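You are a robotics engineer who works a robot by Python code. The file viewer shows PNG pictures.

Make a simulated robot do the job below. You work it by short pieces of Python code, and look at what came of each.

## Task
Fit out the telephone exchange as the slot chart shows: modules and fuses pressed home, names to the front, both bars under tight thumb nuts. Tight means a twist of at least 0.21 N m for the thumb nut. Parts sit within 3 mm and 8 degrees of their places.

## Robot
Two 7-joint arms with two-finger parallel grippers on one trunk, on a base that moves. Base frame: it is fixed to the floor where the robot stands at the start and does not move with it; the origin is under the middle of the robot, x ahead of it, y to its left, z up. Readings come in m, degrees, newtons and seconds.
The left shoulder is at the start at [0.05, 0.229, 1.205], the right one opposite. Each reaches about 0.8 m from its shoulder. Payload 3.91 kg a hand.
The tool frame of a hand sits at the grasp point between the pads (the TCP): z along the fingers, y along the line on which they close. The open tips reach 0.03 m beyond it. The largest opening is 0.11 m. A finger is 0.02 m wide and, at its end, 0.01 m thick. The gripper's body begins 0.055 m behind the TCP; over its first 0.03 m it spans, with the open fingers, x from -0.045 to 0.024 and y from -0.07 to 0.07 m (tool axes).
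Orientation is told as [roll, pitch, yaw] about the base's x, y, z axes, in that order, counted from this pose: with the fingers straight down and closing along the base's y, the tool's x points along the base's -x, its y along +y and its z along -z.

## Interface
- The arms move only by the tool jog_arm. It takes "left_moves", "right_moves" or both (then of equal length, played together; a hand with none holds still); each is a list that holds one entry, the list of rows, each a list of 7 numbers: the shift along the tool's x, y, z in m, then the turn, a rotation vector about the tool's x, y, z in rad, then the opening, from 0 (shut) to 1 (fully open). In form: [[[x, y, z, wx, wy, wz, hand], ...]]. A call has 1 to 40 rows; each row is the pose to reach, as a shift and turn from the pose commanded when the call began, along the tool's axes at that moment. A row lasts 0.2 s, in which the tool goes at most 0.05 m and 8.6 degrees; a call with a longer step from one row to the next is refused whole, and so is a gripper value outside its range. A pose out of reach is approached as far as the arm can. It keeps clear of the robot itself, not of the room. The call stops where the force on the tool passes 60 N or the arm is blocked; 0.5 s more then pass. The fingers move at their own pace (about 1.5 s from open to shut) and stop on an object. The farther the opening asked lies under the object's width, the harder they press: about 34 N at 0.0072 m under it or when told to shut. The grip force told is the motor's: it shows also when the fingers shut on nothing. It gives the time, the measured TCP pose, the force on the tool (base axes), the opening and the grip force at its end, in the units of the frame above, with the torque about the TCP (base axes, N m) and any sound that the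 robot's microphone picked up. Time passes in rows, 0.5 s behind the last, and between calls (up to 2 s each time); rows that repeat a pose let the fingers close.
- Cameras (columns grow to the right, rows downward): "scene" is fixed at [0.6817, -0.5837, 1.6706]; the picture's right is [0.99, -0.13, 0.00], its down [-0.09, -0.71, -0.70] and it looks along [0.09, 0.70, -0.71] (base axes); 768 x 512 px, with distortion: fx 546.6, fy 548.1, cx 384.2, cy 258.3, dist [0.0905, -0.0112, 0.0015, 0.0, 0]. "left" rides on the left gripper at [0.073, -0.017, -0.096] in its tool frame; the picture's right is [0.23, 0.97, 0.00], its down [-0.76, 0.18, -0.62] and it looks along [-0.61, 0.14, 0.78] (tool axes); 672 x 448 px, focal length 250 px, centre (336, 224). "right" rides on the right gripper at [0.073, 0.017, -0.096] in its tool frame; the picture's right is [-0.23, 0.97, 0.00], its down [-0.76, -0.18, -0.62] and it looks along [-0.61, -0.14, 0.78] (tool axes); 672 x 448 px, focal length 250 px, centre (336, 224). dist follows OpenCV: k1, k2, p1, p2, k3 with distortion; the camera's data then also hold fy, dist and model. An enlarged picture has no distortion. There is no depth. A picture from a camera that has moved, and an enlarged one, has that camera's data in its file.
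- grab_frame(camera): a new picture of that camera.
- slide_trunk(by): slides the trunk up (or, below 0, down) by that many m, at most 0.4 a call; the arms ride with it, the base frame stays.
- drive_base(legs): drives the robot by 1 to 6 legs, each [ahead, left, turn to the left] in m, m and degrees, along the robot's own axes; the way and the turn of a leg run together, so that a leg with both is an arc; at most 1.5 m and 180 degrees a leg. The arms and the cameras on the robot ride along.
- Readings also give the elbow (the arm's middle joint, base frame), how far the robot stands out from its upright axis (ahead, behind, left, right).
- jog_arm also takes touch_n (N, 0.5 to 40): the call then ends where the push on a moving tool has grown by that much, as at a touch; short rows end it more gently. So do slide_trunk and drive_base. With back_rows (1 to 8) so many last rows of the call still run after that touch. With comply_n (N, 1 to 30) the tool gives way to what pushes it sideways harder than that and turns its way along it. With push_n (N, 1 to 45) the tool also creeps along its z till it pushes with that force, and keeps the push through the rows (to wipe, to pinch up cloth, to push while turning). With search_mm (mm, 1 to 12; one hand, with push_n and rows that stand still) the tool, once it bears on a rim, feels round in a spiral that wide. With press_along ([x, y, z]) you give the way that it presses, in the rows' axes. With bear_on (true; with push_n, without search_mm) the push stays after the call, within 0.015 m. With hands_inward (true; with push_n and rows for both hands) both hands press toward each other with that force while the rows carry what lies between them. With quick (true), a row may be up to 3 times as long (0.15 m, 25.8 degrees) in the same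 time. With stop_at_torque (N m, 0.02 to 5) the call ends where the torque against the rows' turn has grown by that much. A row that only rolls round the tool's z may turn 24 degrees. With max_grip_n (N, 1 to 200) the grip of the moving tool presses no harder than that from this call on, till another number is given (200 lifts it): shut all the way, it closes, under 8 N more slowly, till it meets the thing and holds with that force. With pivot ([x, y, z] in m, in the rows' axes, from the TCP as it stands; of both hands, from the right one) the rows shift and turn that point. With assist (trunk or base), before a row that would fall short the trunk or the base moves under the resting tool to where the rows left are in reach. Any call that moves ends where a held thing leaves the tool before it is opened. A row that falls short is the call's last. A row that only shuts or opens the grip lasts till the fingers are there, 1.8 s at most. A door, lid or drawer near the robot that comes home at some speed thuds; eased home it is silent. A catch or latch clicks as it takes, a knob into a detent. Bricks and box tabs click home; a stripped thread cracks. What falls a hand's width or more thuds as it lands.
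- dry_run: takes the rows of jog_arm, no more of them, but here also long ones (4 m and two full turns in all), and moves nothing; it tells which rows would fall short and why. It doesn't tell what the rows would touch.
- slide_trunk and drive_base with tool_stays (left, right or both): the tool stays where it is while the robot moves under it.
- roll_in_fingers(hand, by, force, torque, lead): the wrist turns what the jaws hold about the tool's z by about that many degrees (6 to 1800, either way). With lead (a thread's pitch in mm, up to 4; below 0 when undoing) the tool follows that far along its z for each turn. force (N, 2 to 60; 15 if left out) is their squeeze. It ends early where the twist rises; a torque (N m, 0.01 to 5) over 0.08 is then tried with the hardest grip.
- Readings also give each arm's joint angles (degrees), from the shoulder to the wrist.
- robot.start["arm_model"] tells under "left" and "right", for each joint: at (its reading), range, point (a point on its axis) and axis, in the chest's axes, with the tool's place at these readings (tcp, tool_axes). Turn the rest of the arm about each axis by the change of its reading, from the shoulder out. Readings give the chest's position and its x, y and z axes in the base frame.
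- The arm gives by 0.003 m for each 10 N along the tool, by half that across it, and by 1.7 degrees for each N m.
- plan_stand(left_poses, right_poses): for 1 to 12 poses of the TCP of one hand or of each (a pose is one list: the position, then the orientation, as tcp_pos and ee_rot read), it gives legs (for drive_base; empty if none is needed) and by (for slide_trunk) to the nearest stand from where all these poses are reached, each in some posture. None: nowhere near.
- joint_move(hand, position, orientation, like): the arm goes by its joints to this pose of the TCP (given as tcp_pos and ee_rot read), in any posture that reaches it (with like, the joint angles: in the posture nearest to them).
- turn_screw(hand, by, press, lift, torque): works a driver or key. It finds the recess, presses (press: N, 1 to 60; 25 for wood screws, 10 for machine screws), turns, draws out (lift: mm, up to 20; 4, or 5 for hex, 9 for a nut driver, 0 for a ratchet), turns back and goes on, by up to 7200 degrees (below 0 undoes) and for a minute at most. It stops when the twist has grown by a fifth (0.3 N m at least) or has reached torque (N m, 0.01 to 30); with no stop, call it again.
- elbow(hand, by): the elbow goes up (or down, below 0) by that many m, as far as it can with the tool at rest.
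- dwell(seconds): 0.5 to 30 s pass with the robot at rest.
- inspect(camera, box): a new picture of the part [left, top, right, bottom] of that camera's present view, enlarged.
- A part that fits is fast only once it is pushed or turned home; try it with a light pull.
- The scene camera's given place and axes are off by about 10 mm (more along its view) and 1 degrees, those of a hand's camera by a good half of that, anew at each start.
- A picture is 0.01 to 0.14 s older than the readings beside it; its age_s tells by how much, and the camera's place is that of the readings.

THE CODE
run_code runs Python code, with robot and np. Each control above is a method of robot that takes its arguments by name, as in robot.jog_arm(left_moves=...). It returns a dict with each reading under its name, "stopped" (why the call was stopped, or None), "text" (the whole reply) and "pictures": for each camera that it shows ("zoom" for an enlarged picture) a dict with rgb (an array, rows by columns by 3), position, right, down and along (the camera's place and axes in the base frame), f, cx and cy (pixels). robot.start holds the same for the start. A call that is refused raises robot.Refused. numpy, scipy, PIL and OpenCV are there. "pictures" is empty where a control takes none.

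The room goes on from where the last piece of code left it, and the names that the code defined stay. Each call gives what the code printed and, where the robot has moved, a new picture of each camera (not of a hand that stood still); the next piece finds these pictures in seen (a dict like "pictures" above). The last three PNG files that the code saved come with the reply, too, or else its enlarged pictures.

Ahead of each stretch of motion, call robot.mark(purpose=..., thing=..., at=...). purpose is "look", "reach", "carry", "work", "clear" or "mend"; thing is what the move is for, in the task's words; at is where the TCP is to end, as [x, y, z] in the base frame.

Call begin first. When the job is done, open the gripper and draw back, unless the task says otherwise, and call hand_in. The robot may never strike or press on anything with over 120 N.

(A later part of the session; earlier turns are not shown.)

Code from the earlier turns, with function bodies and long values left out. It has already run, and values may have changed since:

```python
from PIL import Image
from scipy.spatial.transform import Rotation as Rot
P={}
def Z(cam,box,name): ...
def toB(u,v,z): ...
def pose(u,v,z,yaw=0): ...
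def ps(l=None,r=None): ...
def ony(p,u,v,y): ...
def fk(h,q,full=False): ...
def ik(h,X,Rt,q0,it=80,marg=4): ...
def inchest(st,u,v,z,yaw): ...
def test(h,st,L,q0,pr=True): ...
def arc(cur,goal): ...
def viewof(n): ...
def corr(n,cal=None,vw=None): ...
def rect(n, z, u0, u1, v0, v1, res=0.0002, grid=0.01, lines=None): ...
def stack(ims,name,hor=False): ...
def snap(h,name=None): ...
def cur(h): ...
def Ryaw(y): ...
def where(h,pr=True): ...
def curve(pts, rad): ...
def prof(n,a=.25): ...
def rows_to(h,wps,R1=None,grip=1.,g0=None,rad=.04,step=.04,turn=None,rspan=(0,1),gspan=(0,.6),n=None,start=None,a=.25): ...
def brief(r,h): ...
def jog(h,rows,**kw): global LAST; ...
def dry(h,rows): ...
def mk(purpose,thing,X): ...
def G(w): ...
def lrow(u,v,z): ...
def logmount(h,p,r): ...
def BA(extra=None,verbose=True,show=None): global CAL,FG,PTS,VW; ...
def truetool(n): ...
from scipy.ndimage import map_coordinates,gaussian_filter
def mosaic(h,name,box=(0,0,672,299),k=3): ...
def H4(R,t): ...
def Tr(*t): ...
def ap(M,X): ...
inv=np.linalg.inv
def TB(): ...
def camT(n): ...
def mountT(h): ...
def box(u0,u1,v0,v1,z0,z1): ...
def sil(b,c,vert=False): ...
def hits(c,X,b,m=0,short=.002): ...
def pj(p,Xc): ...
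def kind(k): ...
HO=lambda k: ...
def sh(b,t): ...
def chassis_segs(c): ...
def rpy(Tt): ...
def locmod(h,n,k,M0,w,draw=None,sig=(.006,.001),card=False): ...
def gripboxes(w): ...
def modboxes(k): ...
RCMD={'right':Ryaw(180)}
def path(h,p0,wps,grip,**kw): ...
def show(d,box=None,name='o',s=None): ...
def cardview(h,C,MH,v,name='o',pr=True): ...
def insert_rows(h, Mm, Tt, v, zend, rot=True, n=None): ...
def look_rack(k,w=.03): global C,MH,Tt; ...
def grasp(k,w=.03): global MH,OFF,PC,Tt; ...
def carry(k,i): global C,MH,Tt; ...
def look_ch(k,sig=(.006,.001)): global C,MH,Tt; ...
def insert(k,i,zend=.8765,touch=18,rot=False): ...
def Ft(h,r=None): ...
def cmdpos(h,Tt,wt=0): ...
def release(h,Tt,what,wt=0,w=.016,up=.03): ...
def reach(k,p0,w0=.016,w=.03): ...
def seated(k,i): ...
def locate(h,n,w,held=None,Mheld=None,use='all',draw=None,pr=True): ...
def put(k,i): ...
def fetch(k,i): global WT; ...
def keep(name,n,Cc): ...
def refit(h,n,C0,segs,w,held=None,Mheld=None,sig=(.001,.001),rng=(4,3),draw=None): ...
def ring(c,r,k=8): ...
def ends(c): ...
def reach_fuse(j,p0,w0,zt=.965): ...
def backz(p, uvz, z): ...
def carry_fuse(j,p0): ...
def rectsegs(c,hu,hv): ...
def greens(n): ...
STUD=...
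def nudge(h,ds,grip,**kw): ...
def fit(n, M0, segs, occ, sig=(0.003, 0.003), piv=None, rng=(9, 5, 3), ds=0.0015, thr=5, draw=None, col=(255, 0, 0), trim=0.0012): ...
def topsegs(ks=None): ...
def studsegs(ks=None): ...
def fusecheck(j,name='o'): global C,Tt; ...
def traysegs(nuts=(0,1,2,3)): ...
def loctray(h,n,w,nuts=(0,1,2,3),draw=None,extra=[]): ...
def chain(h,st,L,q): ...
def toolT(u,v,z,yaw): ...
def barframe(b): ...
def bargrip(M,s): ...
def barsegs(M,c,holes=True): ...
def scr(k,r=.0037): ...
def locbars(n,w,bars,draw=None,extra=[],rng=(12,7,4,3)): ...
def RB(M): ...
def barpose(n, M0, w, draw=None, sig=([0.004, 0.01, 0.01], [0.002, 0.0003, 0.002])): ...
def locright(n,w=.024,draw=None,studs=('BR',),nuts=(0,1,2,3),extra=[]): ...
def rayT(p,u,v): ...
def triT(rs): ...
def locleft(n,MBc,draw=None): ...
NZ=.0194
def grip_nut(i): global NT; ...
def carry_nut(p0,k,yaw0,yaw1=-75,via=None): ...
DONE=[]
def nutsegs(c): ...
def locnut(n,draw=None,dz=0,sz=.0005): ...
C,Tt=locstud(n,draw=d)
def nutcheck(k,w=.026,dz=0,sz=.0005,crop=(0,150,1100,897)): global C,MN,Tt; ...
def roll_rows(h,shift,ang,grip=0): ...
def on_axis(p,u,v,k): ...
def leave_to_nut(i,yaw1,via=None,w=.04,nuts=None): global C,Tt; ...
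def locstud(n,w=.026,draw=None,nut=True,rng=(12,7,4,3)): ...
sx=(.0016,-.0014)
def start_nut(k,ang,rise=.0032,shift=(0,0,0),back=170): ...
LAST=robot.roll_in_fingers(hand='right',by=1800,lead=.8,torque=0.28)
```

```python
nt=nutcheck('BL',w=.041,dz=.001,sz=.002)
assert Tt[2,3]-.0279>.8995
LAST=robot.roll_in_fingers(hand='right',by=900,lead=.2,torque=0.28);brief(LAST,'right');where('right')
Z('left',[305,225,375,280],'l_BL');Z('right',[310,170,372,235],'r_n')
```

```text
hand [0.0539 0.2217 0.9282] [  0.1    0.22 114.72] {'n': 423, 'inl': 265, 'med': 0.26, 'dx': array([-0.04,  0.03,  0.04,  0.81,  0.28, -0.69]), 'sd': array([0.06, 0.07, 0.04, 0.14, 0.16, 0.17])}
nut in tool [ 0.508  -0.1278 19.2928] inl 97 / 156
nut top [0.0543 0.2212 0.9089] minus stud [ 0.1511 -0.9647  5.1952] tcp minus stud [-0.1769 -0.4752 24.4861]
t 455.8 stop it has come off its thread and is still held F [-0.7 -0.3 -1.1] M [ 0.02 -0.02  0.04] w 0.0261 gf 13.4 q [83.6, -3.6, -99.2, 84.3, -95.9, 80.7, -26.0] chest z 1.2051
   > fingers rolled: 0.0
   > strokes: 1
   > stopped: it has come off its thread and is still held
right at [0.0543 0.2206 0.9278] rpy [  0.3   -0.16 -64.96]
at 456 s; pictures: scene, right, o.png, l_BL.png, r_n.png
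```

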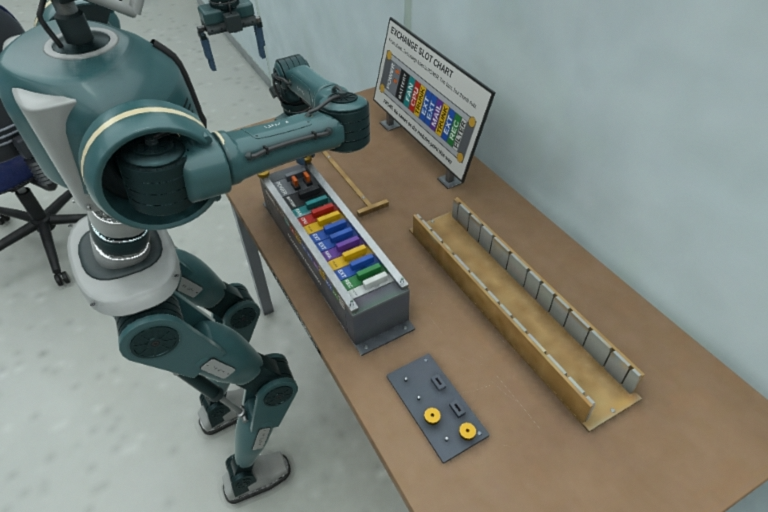

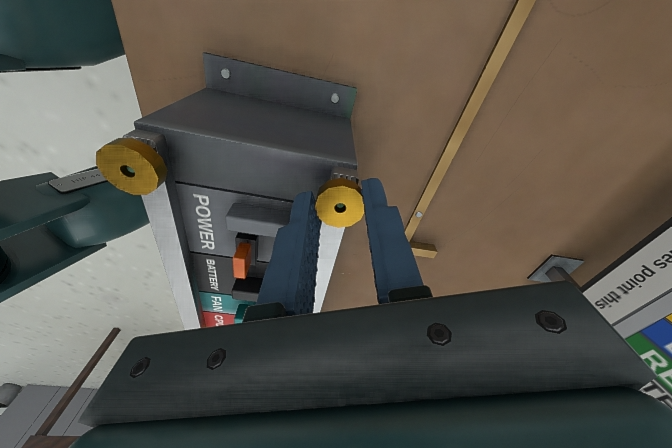

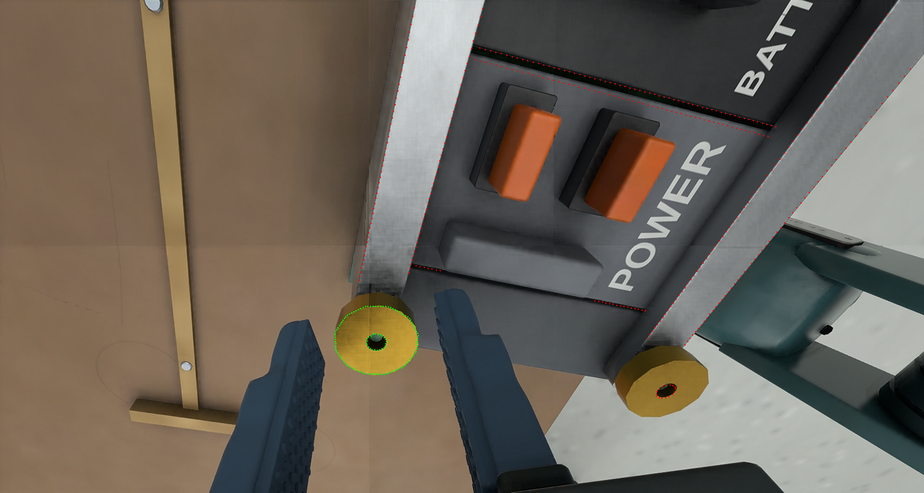

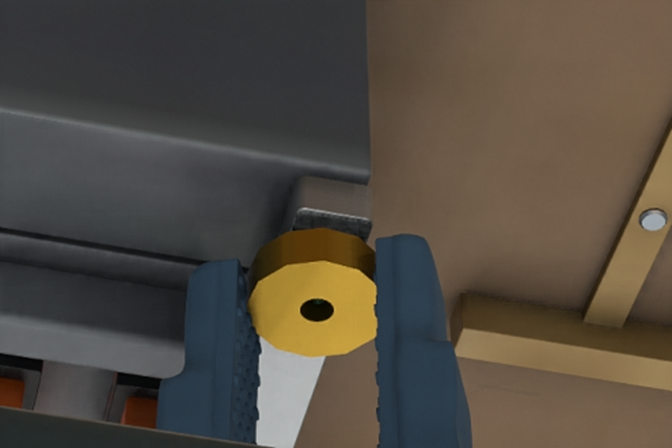

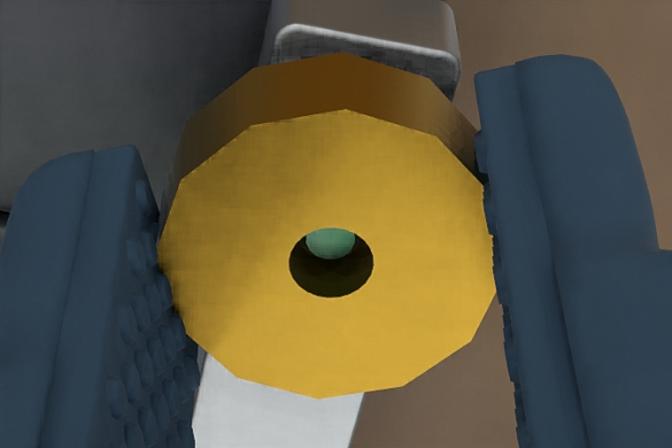

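```python
T0=camT(snap('right'))@inv(mountT('right'));RCMD['right']=RB(T0)
mk('work','thumb nut',toB(*(STUD['BL']+[0,0,.004+NZ+.002])))
rows=[[0,0,0,0,0,0,0]]+[[0,0,0,0,0,float(np.radians(175*(i+1)/10)),0] for i in range(10)]
r=jog('right',rows,stop_at_torque=.12)
pl0=P['l_BL'];Z('left',[305,225,375,280],'l_BL2');Z('right',[310,170,372,235],'r_n')
def dark_centre(p,u,v,R=26):
    I=p['rgb'][int(v-R):int(v+R),int(u-R):int(u+R)].astype(float);m=I[...,0]<.55*np.percentile(I[...,0],80);ys,xs=np.nonzero(m);return xs.mean()+int(u-R),ys.mean()+int(v-R)
for p in(pl0,P['l_BL2']):
    c=dark_centre(p,317,308,22);q=dict(corr('l_BL2',vw={}));print(c,on_axis(q,*c,'BL'))
```

```text
t 458.7 stop None F [ 2.2 -1.5  0.8] M [-0.11 -0.14  0.03] w 0.025 gf 29.8 q [77.3, -3.1, -92.5, 84.3, -102.9, 87.2, 148.1] chest z 1.2051
   > right joints allow a turn about the tool's z of: [40.0, -320.0]
(np.float64(316.4917218543046), np.float64(309.71854304635764)) [0.0537 0.2221 0.9095]
(np.float64(315.99667221297835), np.float64(307.936772046589)) [0.0536 0.2221 0.9091]
at 459 s; pictures: scene, right, l_BL2.png, r_n.png
```

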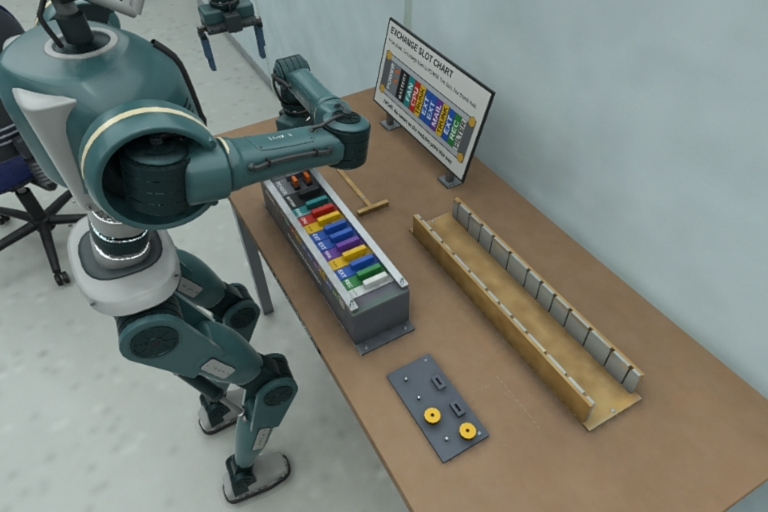

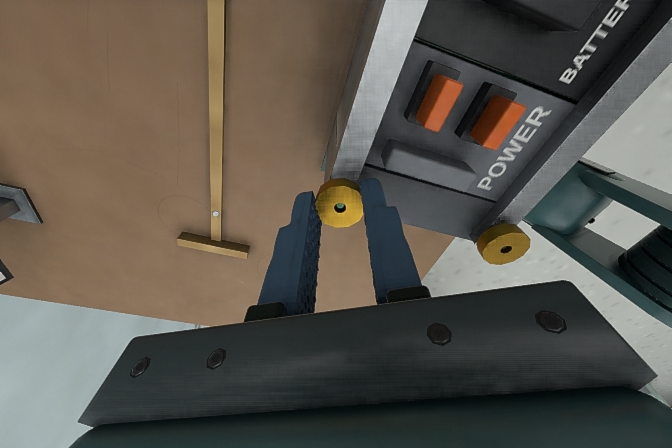

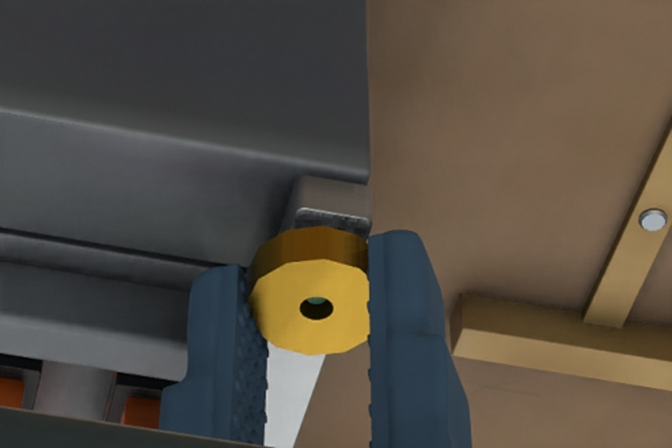

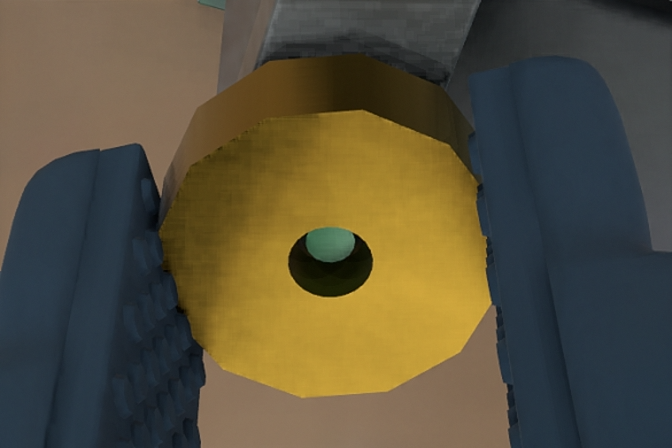

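```python
g=G(.034);rise=.002;n=8
rows=[[0,0,0,0,0,0,g],[0,0,-rise,0,0,0,g]]+[[0,0,-rise,0,0,float(-np.radians(175*(i+1)/n)),g] for i in range(n)]
r=jog('right',rows)
LAST=robot.roll_in_fingers(hand='right',by=720,lead=1.0,torque=0.28);brief(LAST,'right');where('right')
Z('left',[305,225,375,280],'l_BL2');Z('right',[310,170,372,235],'r_n')
c=dark_centre(P['l_BL2'],316,306,22);print(c,on_axis(corr('l_BL2',vw={}),*c,'BL'))
```

```text
t 461.4 stop None F [ 0.4  0.3 -0.1] M [ 0.01  0.02 -0.02] w 0.0341 gf 0.0 q [83.9, -3.6, -99.1, 84.5, -95.7, 80.6, -26.1] chest z 1.2051
   > right joints allow a turn about the tool's z of: [200.0, -140.0]
t 501.3 stop the twist at the wrist rose to the torque asked for F [-0.7  0.3  0. ] M [-0.02  0.01  0.03] w 0.0409 gf 0.0 q [79.1, -3.3, -94.1, 84.4, -101.2, 85.9, 129.1] chest z 1.2051
   > fingers rolled: 511.0
   > strokes: 5
   > stopped: the twist at the wrist rose to the torque asked for
right at [0.0542 0.2221 0.929 ] rpy [ -0.14   0.78 139.42]
(np.float64(316.4607679465776), np.float64(307.5392320534224)) [0.0536 0.2221 0.909 ]
at 501 s; pictures: scene, right, l_BL2.png, r_n.png
```

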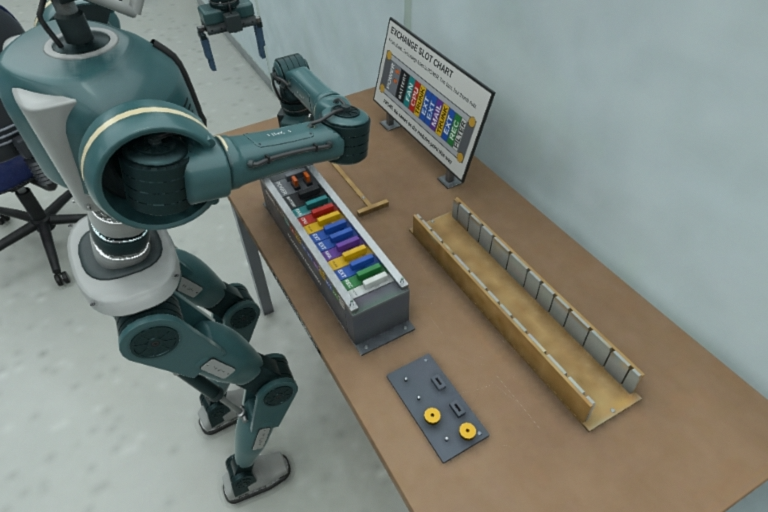

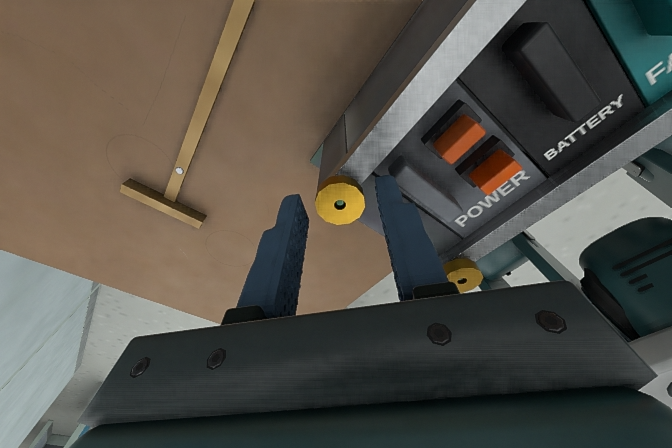

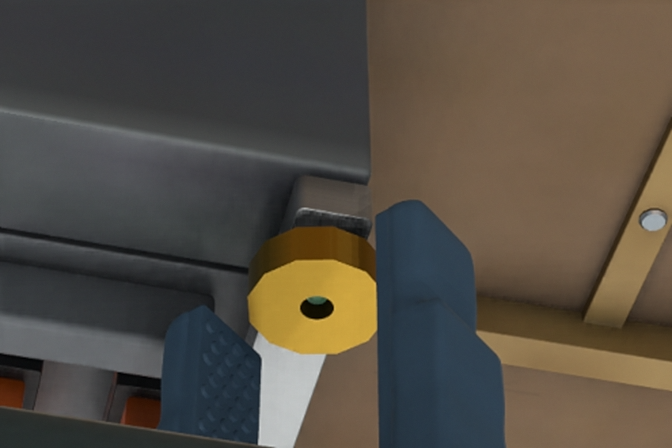

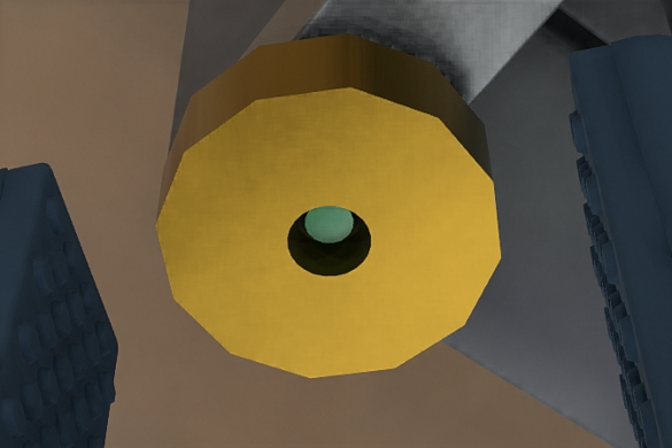

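```python
def nutangle(name):
    p=Z('right',[310,170,372,235],name);I=p['rgb'].astype(float)
    Cc=camT(name);q=keep('tmp',name,Cc);k=CURK
    c=STUD[k]+[0,0,.0039];return p
def twist(deg,first=False):
    rows=([[0,0,0,0,0,0,0]] if first else [])+[[0,0,0,0,0,float(np.radians(deg*s)),0] for s in(.5,1,1,1)]
    r=jog('right',rows);M=r['right_wrist_torque'][2];e=where('right',False)[1];print('   twist about z',M,'yaw',e[2].round(2));return M
M=twist(.8,True);tot=.8
while abs(M)<.24 and tot<6:
    st_=.5 if abs(M)>.12 else .8
    M=twist(st_);tot+=st_
print(tot,M);Z('left',[305,225,375,280],'l_BL3')
```

```text
t 502.9 stop None F [ 2.8 -1.2  0.6] M [-0.08 -0.    0.15] w 0.0266 gf 34.2 q [79.1, -3.3, -94.1, 84.5, -101.3, 86.0, 130.1] chest z 1.2051
   > right joints allow a turn about the tool's z of: [40.0, -300.0]
   twist about z 0.15 yaw 138.61
t 503.8 stop None F [ 1.2  0.6 -0.2] M [-0.06 -0.04  0.13] w 0.0266 gf 33.9 q [79.1, -3.3, -94.1, 84.4, -101.3, 86.0, 130.3] chest z 1.2051
   > right joints allow a turn about the tool's z of: [40.0, -300.0]
   twist about z 0.13 yaw 138.29
t 504.7 stop None F [-0.4 -0.3 -0.3] M [-0.01 -0.02  0.1 ] w 0.0266 gf 33.6 q [79.0, -3.3, -94.1, 84.4, -101.3, 86.0, 130.7] chest z 1.2051
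   > right joints allow a turn about the tool's z of: [40.0, -300.0]
   twist about z 0.1 yaw 137.91
t 505.6 stop None F [ 0.5 -0.3  1.5] M [-0.   -0.03  0.13] w 0.0266 gf 34.1 q [79.0, -3.3, -94.0, 84.4, -101.4, 86.1, 131.5] chest z 1.2051
   > right joints allow a turn about the tool's z of: [40.0, -300.0]
   twist about z 0.13 yaw 137.02
t 506.5 stop None F [ 0.6 -0.1  0. ] M [0.02 0.02 0.15] w 0.0266 gf 33.6 q [79.0, -3.3, -94.0, 84.4, -101.4, 86.1, 132.0] chest z 1.2051
   > right joints allow a turn about the tool's z of: [40.0, -300.0]
   twist about z 0.15 yaw 136.54
t 507.4 stop None F [-0.3  1.2  0.1] M [-0.03 -0.02  0.22] w 0.0266 gf 33.6 q [79.0, -3.3, -94.0, 84.5, -101.4, 86.1, 132.4] chest z 1.2051
   > right joints allow a turn about the tool's z of: [40.0, -300.0]
   twist about z 0.22 yaw 136.1
t 508.3 stop None F [ 0.4 -0.1  0.1] M [-0.04 -0.01  0.12] w 0.0266 gf 34.4 q [78.9, -3.3, -93.9, 84.4, -101.4, 86.1, 132.9] chest z 1.2051
   > right joints allow a turn about the tool's z of: [40.0, -300.0]
   twist about z 0.12 yaw 135.69
t 509.2 stop None F [-0.8  0.6  0.2] M [ 0.01 -0.    0.17] w 0.0266 gf 34.0 q [78.9, -3.3, -93.9, 84.4, -101.5, 86.2, 133.8] chest z 1.2051
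   > right joints allow a turn about the tool's z of: [40.0, -300.0]
   twist about z 0.17 yaw 134.86
t 510.1 stop None F [-1.6  2.   0.7] M [0.02 0.01 0.14] w 0.0266 gf 34.1 q [78.9, -3.3, -93.9, 84.4, -101.4, 86.2, 134.1] chest z 1.2051
   > right joints allow a turn about the tool's z of: [40.0, -300.0]
   twist about z 0.14 yaw 134.36
t 511.0 stop None F [-1.2 -0.1  0.5] M [ 0.02 -0.03  0.22] w 0.0266 gf 33.6 q [78.8, -3.3, -93.8, 84.4, -101.5, 86.2, 134.7] chest z 1.2051
   > right joints allow a turn about the tool's z of: [40.0, -300.0]
   twist about z 0.22 yaw 133.77
t 511.9 stop None F [ 0.1 -0.2 -0.5] M [ 0.01 -0.01  0.11] w 0.0266 gf 33.9 q [78.8, -3.3, -93.8, 84.4, -101.5, 86.2, 135.2] chest z 1.2051
   > right joints allow a turn about the tool's z of: [40.0, -300.0]
   twist about z 0.11 yaw 133.26
6.3999999999999995 0.11
at 512 s; pictures: scene, right, l_BL3.png
```

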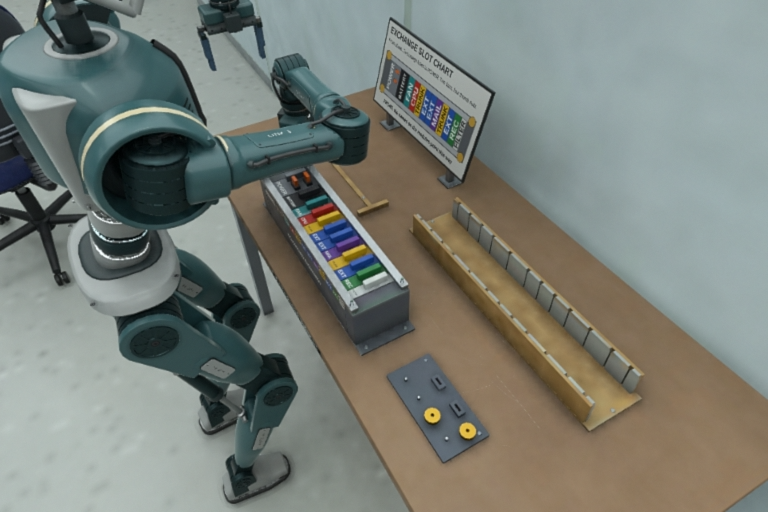

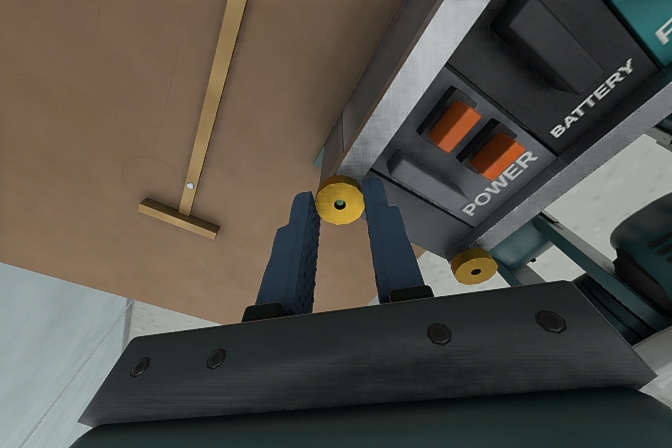

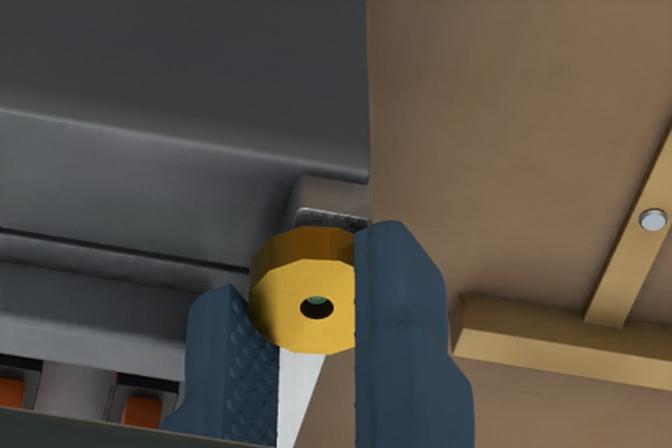

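```python
def ngon(p,c,zs=0):
    # phase of the 12-gon's corners (degrees, anticlockwise from +u, mod 30), from the top face's rim
    im=np.array(rect(p,c[2],c[0]-.018,c[0]+.018,c[1]-.018,c[1]+.018,res=.0001,grid=0)).astype(np.float32)
    Y=gaussian_filter(im[...,0]+im[...,1]-2*im[...,2],1.2)
    m=(im[140:220,140:220,0]<.6*np.median(im[110:250,110:250,0]))|(im[140:220,140:220,1]>im[140:220,140:220,0]);ys,xs=np.nonzero(m);cx,cy=xs.mean()+140,ys.mean()+140
    A=np.radians(np.arange(0,360,1.5));rr=np.arange(122,152,.25);R=[]
    for a in A:
        v=map_coordinates(Y,[cy-rr*np.cos(a),cx-rr*np.sin(a)],order=1);g=-np.gradient(v);j=g.argmax();R.append((rr[j],g[j]))
    R=np.array(R);w=np.clip(R[:,1],0,np.percentile(R[:,1],60));best=None
    for it in range(5):
        B=np.stack([np.ones_like(A),np.cos(A),np.sin(A),np.cos(2*A),np.sin(2*A),np.cos(12*A),np.sin(12*A)],1)
        x=np.linalg.lstsq(B*w[:,None],R[:,0]*w,rcond=None)[0];res=R[:,0]-B@x;w=np.clip(R[:,1],0,np.percentile(R[:,1],60))/(1+(res/1.5)**2)
    return np.degrees(np.arctan2(x[6],x[5]))/12%30,np.hypot(x[5],x[6]),im
ims=[]
for nme in('l_BL2','l_BL3'):
    a,amp,im=ngon(corr(nme,vw={}),np.array([.0536,.2221,.909]));print(nme,a,amp);ims.append(Image.fromarray(im.astype(np.uint8)))
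Z('right',[310,170,372,235],'r_n2')
for nme in('r_n','r_n2'):
    p=corr(nme,vw={});o,dd=rayT(p,329,241);c=o+dd*(.9076-o[2])/dd[2]
    a,amp,im=ngon(p,c);print(nme,a,amp);ims.append(Image.fromarray(im.astype(np.uint8)))
stack(ims,'o',hor=True)
```

```text
l_BL2 0.3100264339074998 1.839630460653719
l_BL3 24.525690708474887 1.8251998706012749
r_n 0.12884588023745677 1.821111876202574
r_n2 24.510980712030268 1.7366164335240617
at 512 s; pictures: r_n2.png, o.png
```

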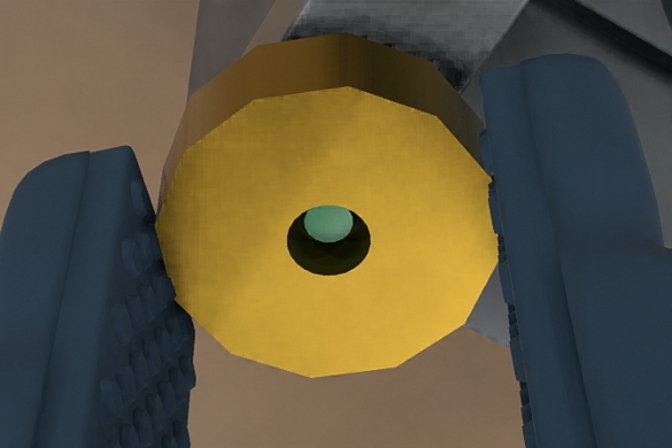

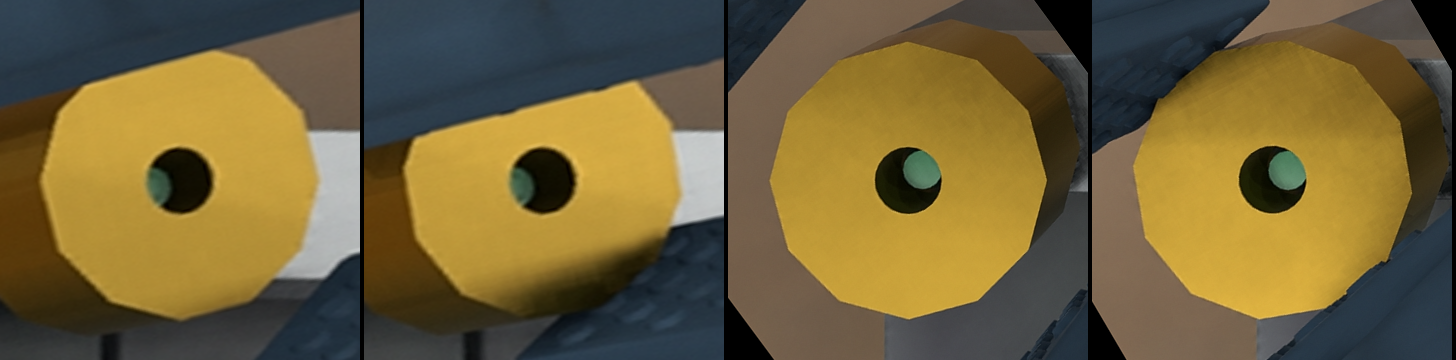

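```python
for i in range(4):
    r=robot.dwell(seconds=.5);print(r['t'],r['right_wrist_torque'],[l for l in r['text'].split('\n') if 'mean' in l or 'heard' in l])
Z('left',[305,225,375,280],'l_BL4');print(ngon(corr('l_BL4',vw={}),np.array([.0536,.2221,.909]))[:2])
```

```text
512.4 [-0.01, -0.01, 0.11] ['left_mean force: [-0.34, 0.07, 0.11]', 'right_mean force: [-0.24, -0.32, -0.13]']
512.9 [-0.02, 0.0, 0.06] ['left_mean force: [0.28, -0.2, 0.0]', 'right_mean force: [0.43, 0.28, -0.21]']
513.4 [0.02, 0.0, 0.09] ['left_mean force: [0.4, 0.01, 0.29]', 'right_mean force: [0.48, -0.05, -0.32]']
514.0 [0.01, -0.04, 0.07] ['left_mean force: [0.12, 0.21, 0.3]', 'right_mean force: [-0.4, -0.25, -0.07]']
(np.float64(24.324570978653977), np.float64(1.7543375645487935))
at 514 s; pictures: scene, l_BL4.png
```

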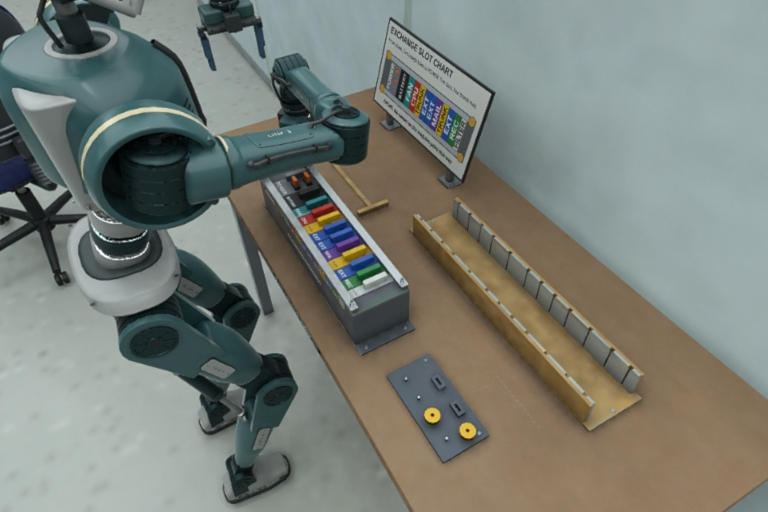

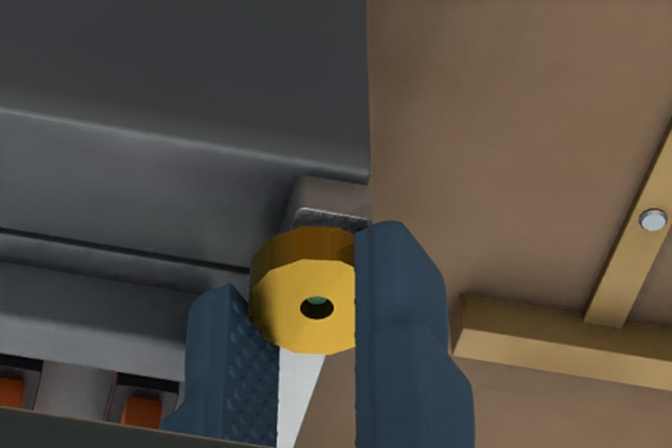

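```python
def phase(k):
    nme='l_ph';Z('left',{'BL':[305,225,375,280],'FL':[245,215,315,270]}[k],nme);return ngon(corr(nme,vw={}),{'BL':np.array([.0536,.2221,.909]),'FL':np.array([-.054,.2222,.909])}[k])[0]
y0=where('right',False)[1][2]
rows=[[0,0,0,0,0,float(np.radians(1.5*(i+1))),0] for i in range(20)]
r=jog('right',rows,stop_at_torque=.26);y1=where('right',False)[1][2];print('hand turned',y0-y1,'nut phase',phase('BL'))
```

```text
t 518.7 stop None F [1.7 2.9 0.3] M [ 0.07 -0.04  0.31] w 0.025 gf 33.5 q [77.2, -3.0, -92.1, 84.7, -103.3, 87.5, 164.8] chest z 1.2051
   > right joints allow a turn about the tool's z of: [10.0, -330.0]
hand turned 29.696264822421327 nut phase 21.34543896626439
at 519 s; pictures: scene, right, l_ph.png
```

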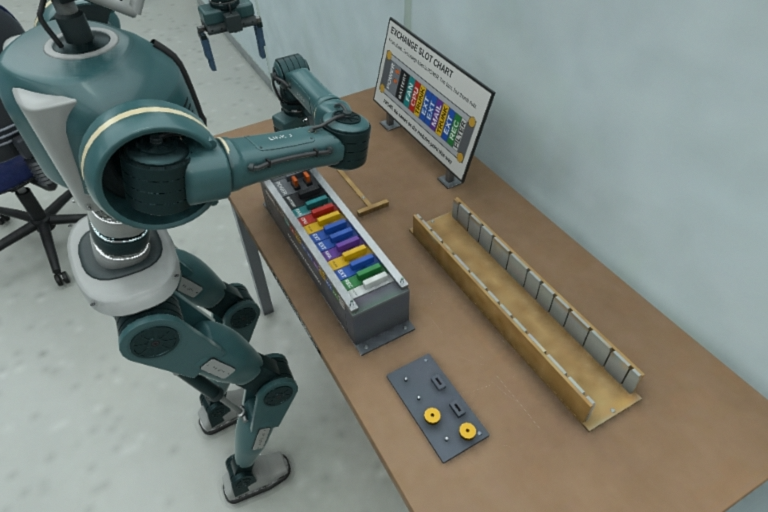

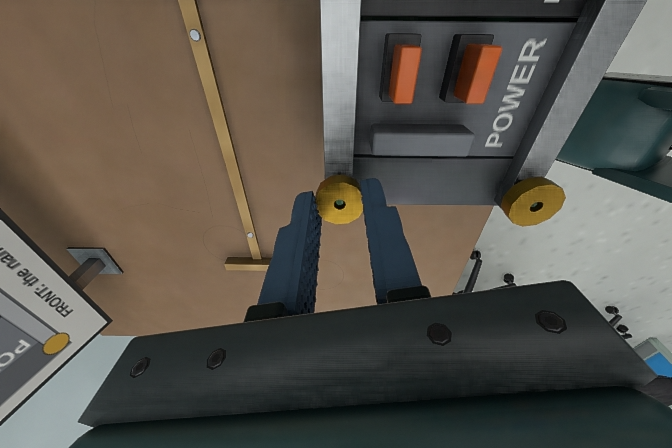

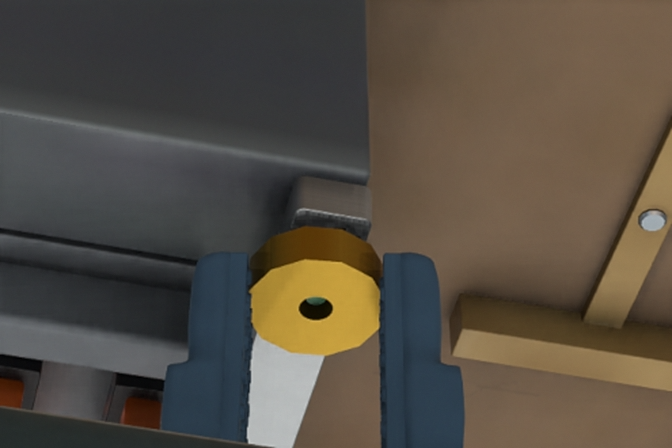

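```python
print(robot.dwell(seconds=.5)['right_wrist_torque'])
DONE.append('BL')
T0=camT(snap('right'))@inv(mountT('right'));RCMD['right']=RB(T0);e=rpy(T0);print(e)
phF=phase('FL');print('FL corners',phF)
yaw1=-180+((phF+15)%30)   # pads on flats
p0=np.array([STUD['BL'][0],STUD['BL'][1],T0[2,3]+.0007]);g=STUD['FL']+[0,0,.0039+NZ]
mk('clear','thumb nut',toB(*(p0+[0,0,.025])))
jog('right',[[0,0,0,0,0,0,G(.038)]])
mk('reach','thumb nut',toB(*g))
rows=path('right',p0,[(p0[0],p0[1],.958),(g[0],g[1],.958),g],G(.038),R1=Ryaw(yaw1),turn=yaw1-(e[2]-360),rspan=(.08,.92),rad=[(.018,.03),(.03,.018)],step=.03)
r=jog('right',rows);RCMD['right']=Ryaw(yaw1)
nt=nutcheck('FL',w=.038,sz=.002)
```

```text
[0.09, -0.04, 0.13]
[ -0.6    0.24 103.11]
FL corners 25.454896282823576
t 519.8 stop None F [-0.3  0.6  0.1] M [ 0.02 -0.01  0.01] w 0.0382 gf 0.1 q [77.1, -2.9, -92.1, 84.9, -103.3, 87.5, 165.2] chest z 1.2051
   > right joints allow a turn about the tool's z of: [10.0, -330.0]
t 523.3 stop None F [-0.2 -0.3  0. ] M [-0.06  0.02  0.  ] w 0.0382 gf 0.1 q [79.5, -5.0, -98.7, 102.6, -101.9, 85.0, 98.6] chest z 1.2051
   > right joints allow a turn about the tool's z of: [80.0, -270.0]
hand [-0.0546  0.2225  0.9275] [   0.05    0.06 -169.69] {'n': 494, 'inl': 367, 'med': 0.34, 'dx': array([-0.03, -0.03,  0.03, -1.26,  0.41, -0.46]), 'sd': array([0.04, 0.06, 0.04, 0.19, 0.11, 0.14])}
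nut in tool [ 1.1929  0.4579 18.7017] inl 77 / 156
nut top [-0.0534  0.2222  0.9088] minus stud [0.7488 0.0195 5.0745] tcp minus stud [-0.528   0.2702 23.7746]
at 523 s; pictures: scene, right, l_ph.png, o.png
```

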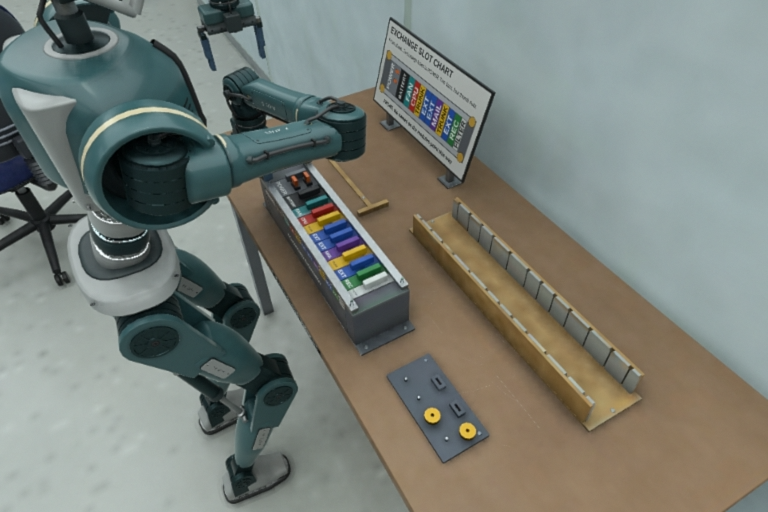

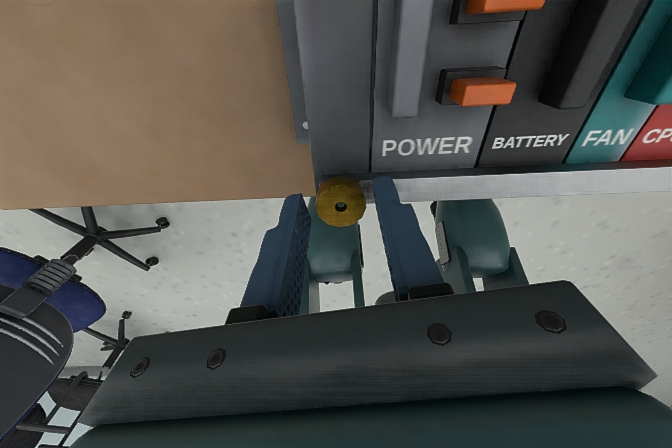

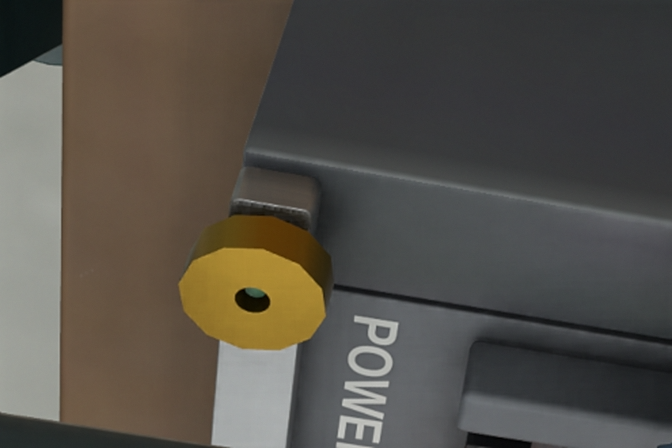

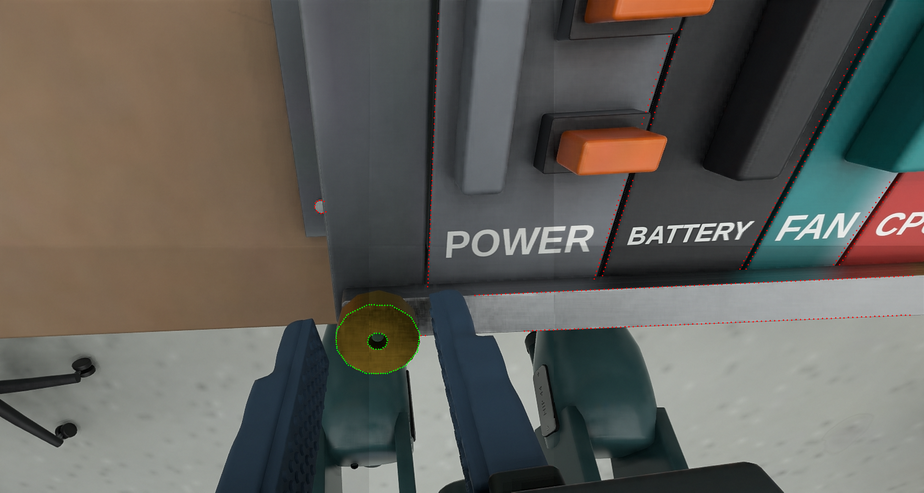

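```python
def nutphase(k):
    Z('right',[310,170,372,235],'r_ph');p=corr('r_ph',vw={});T0=camT('r_ph')@inv(mountT('right'))
    c=dark_centre(p,330,250,60);o,dd=rayT(p,*c);c=o+dd*(T0[2,3]-.0195-o[2])/dd[2]
    return ngon(p,c)[0],rpy(T0)[2]
def snug(k,deg=40,shift=(0,0,0),tq=.30,close=True):
    mk('work','thumb nut',toB(*(STUD[k]+[0,0,.004+NZ])))
    a0,y0=nutphase(k);Rt=TB()[:3,:3].T@RCMD['right'];dd=list(map(float,Rt.T@np.array(shift)))
    if close: jog('right',[dd+[0,0,0,0]])
    n=int(np.ceil(deg/2));r=jog('right',[[0,0,0,0,0,float(np.radians(deg*(i+1)/n)),0] for i in range(n)],stop_at_torque=tq)
    a1,y1=nutphase(k);print('hand turned',round((y0-y1)%360,1),'nut turned (mod 30)',round((a0-a1)%30,1));return r
r=snug('FL',shift=(.0006,-.0003,0))
```

```text
t 523.8 stop None F [-1.5  0.1 -0.5] M [-0.08 -0.01 -0.04] w 0.0268 gf 33.5 q [79.5, -4.9, -98.7, 102.5, -101.9, 85.0, 98.4] chest z 1.2051
   > right joints allow a turn about the tool's z of: [90.0, -270.0]
t 527.4 stop stopped in row 14 (right hand): the torque grew by the amount asked; the commanded pose is now the measured one F [-0.1 -0.8 -0.2] M [-0.01  0.05 -0.17] w 0.0251 gf 34.2 q [77.8, -4.7, -97.4, 102.4, -103.1, 86.7, 121.9] chest z 1.2051
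   > right joints allow a turn about the tool's z of: [50.0, -290.0]
   > stopped in row 14 (right hand): the torque grew by the amount asked; the commanded pose is now the measured one
hand turned 24.0 nut turned (mod 30) 3.4
at 527 s; pictures: scene, right, r_ph.png
```

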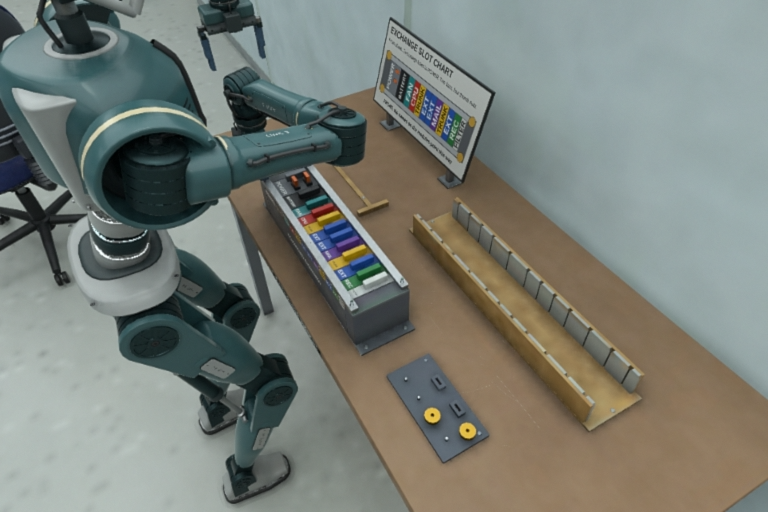

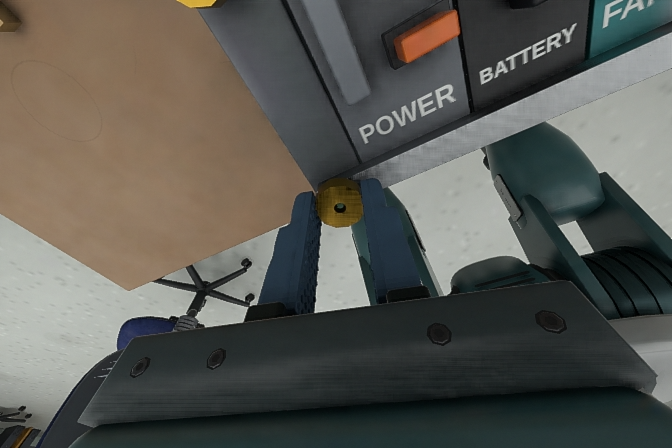

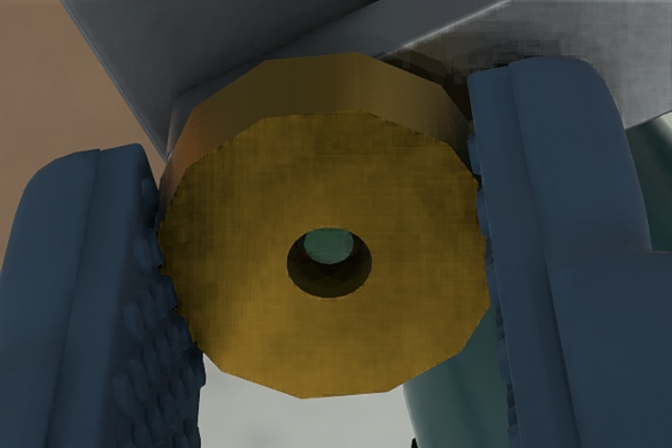

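```python
mk('clear','thumb nut',toB(*(STUD['FL']+[0,0,.05])))
jog('right',[[0,0,0,0,0,0,G(.04)]])
DONE[:]=['BL','FL']
leave_to_nut(2,-45,via=(.02,-.08,.98),nuts=(2,3))
```

```text
t 528.0 stop None F [-0.8 -0.1  0.3] M [ 0.01 -0.04 -0.02] w 0.0402 gf 0.0 q [77.9, -4.7, -97.4, 102.4, -103.1, 86.7, 121.4] chest z 1.2051
   > right joints allow a turn about the tool's z of: [50.0, -290.0]
30 every row is in reach
t 534.4 stop None F [ 0.5 -0.2  0.4] M [0.   0.   0.02] w 0.0402 gf 0.0 q [67.3, 89.7, -103.7, 89.3, -89.7, 53.7, -135.2] chest z 1.2027
   > right joints allow a turn about the tool's z of: [300.0, -30.0]
hand [-0.0186 -0.4456  0.8239] [ -0.05   0.02 -45.32] {'n': 200, 'inl': 183, 'med': 0.5, 'dx': array([ 0.04,  0.02,  0.03, -0.01,  0.31,  0.36]), 'sd': array([0.08, 0.08, 0.07, 0.2 , 0.18, 0.33])}
at 534 s; pictures: scene, right, o.png
```

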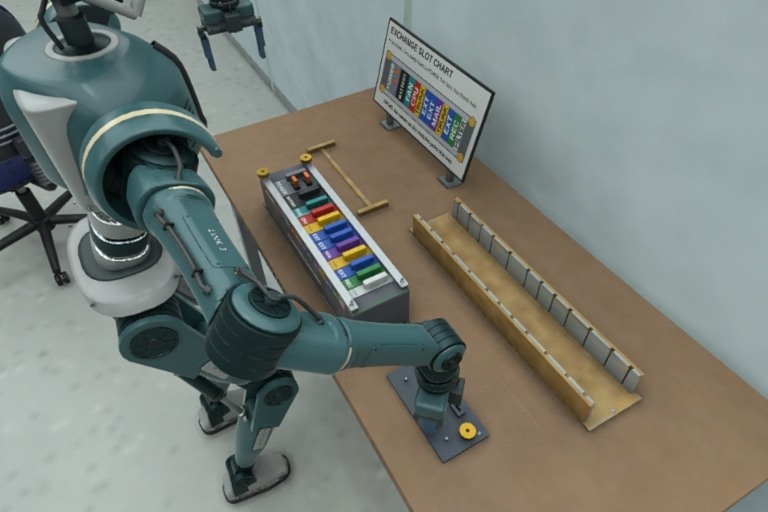

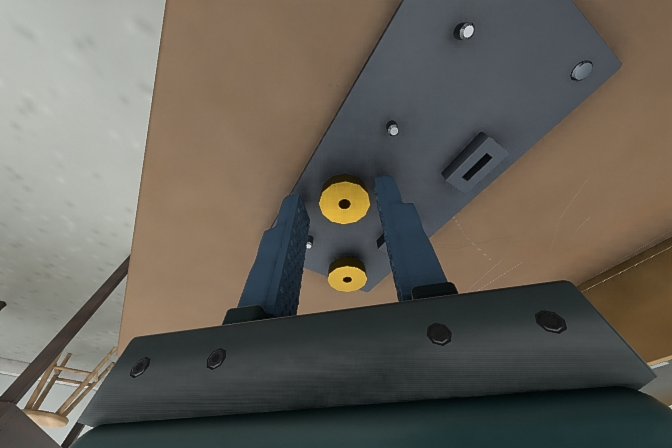

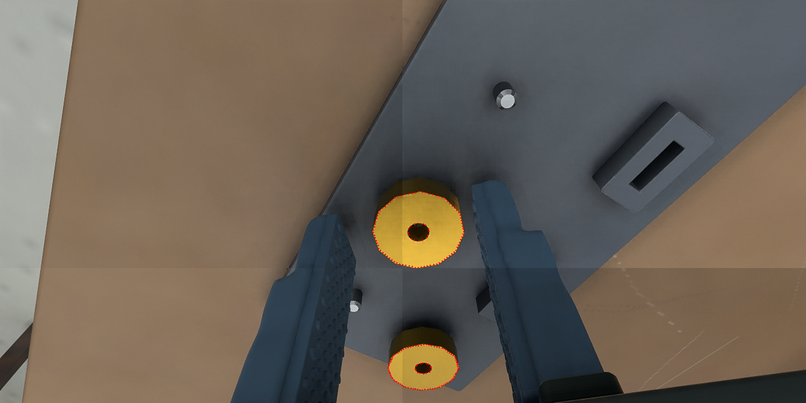

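```python
RCMD['right']=Ryaw(-45.3)
p0=grip_nut(2)
carry_nut(p0,'FR',-45.3,15)
nt=nutcheck('FR');Z('scene',[328,270,378,315],'s_FR')
```

```text
shift [ 1.415   2.0083 -2.7296]
t 535.0 stop None F [ 0.6 -0.4  2.5] M [-0.06 -0.02 -0.01] w 0.0272 gf 33.8 q [67.2, 89.3, -103.7, 89.4, -90.0, 53.5, -134.5] chest z 1.2027
   > right joints allow a turn about the tool's z of: [300.0, -30.0]
12 every row is in reach
t 537.9 stop None F [-0.  -0.6  0.3] M [-0.   -0.01 -0.05] w 0.0272 gf 34.3 q [69.9, 91.1, -86.8, 137.8, -102.7, 78.6, -147.0] chest z 1.2024
   > right joints allow a turn about the tool's z of: [320.0, -20.0]
hand [-0.0535 -0.2191  0.9451] [-0.26  0.09 15.06] {'n': 817, 'inl': 710, 'med': 0.41, 'dx': array([ 0.03, -0.02, -0.05, -1.22, -0.05, -1.42]), 'sd': array([0.03, 0.05, 0.03, 0.14, 0.15, 0.17])}
nut in tool [ 0.2297 -0.2235 19.2815] inl 99 / 156
nut top [-0.0537 -0.2195  0.9258] minus stud [ 0.3845  2.7004 22.0969] tcp minus stud [ 0.5549  3.0697 41.3769]
at 538 s; pictures: scene, right, o.png, s_FR.png
```

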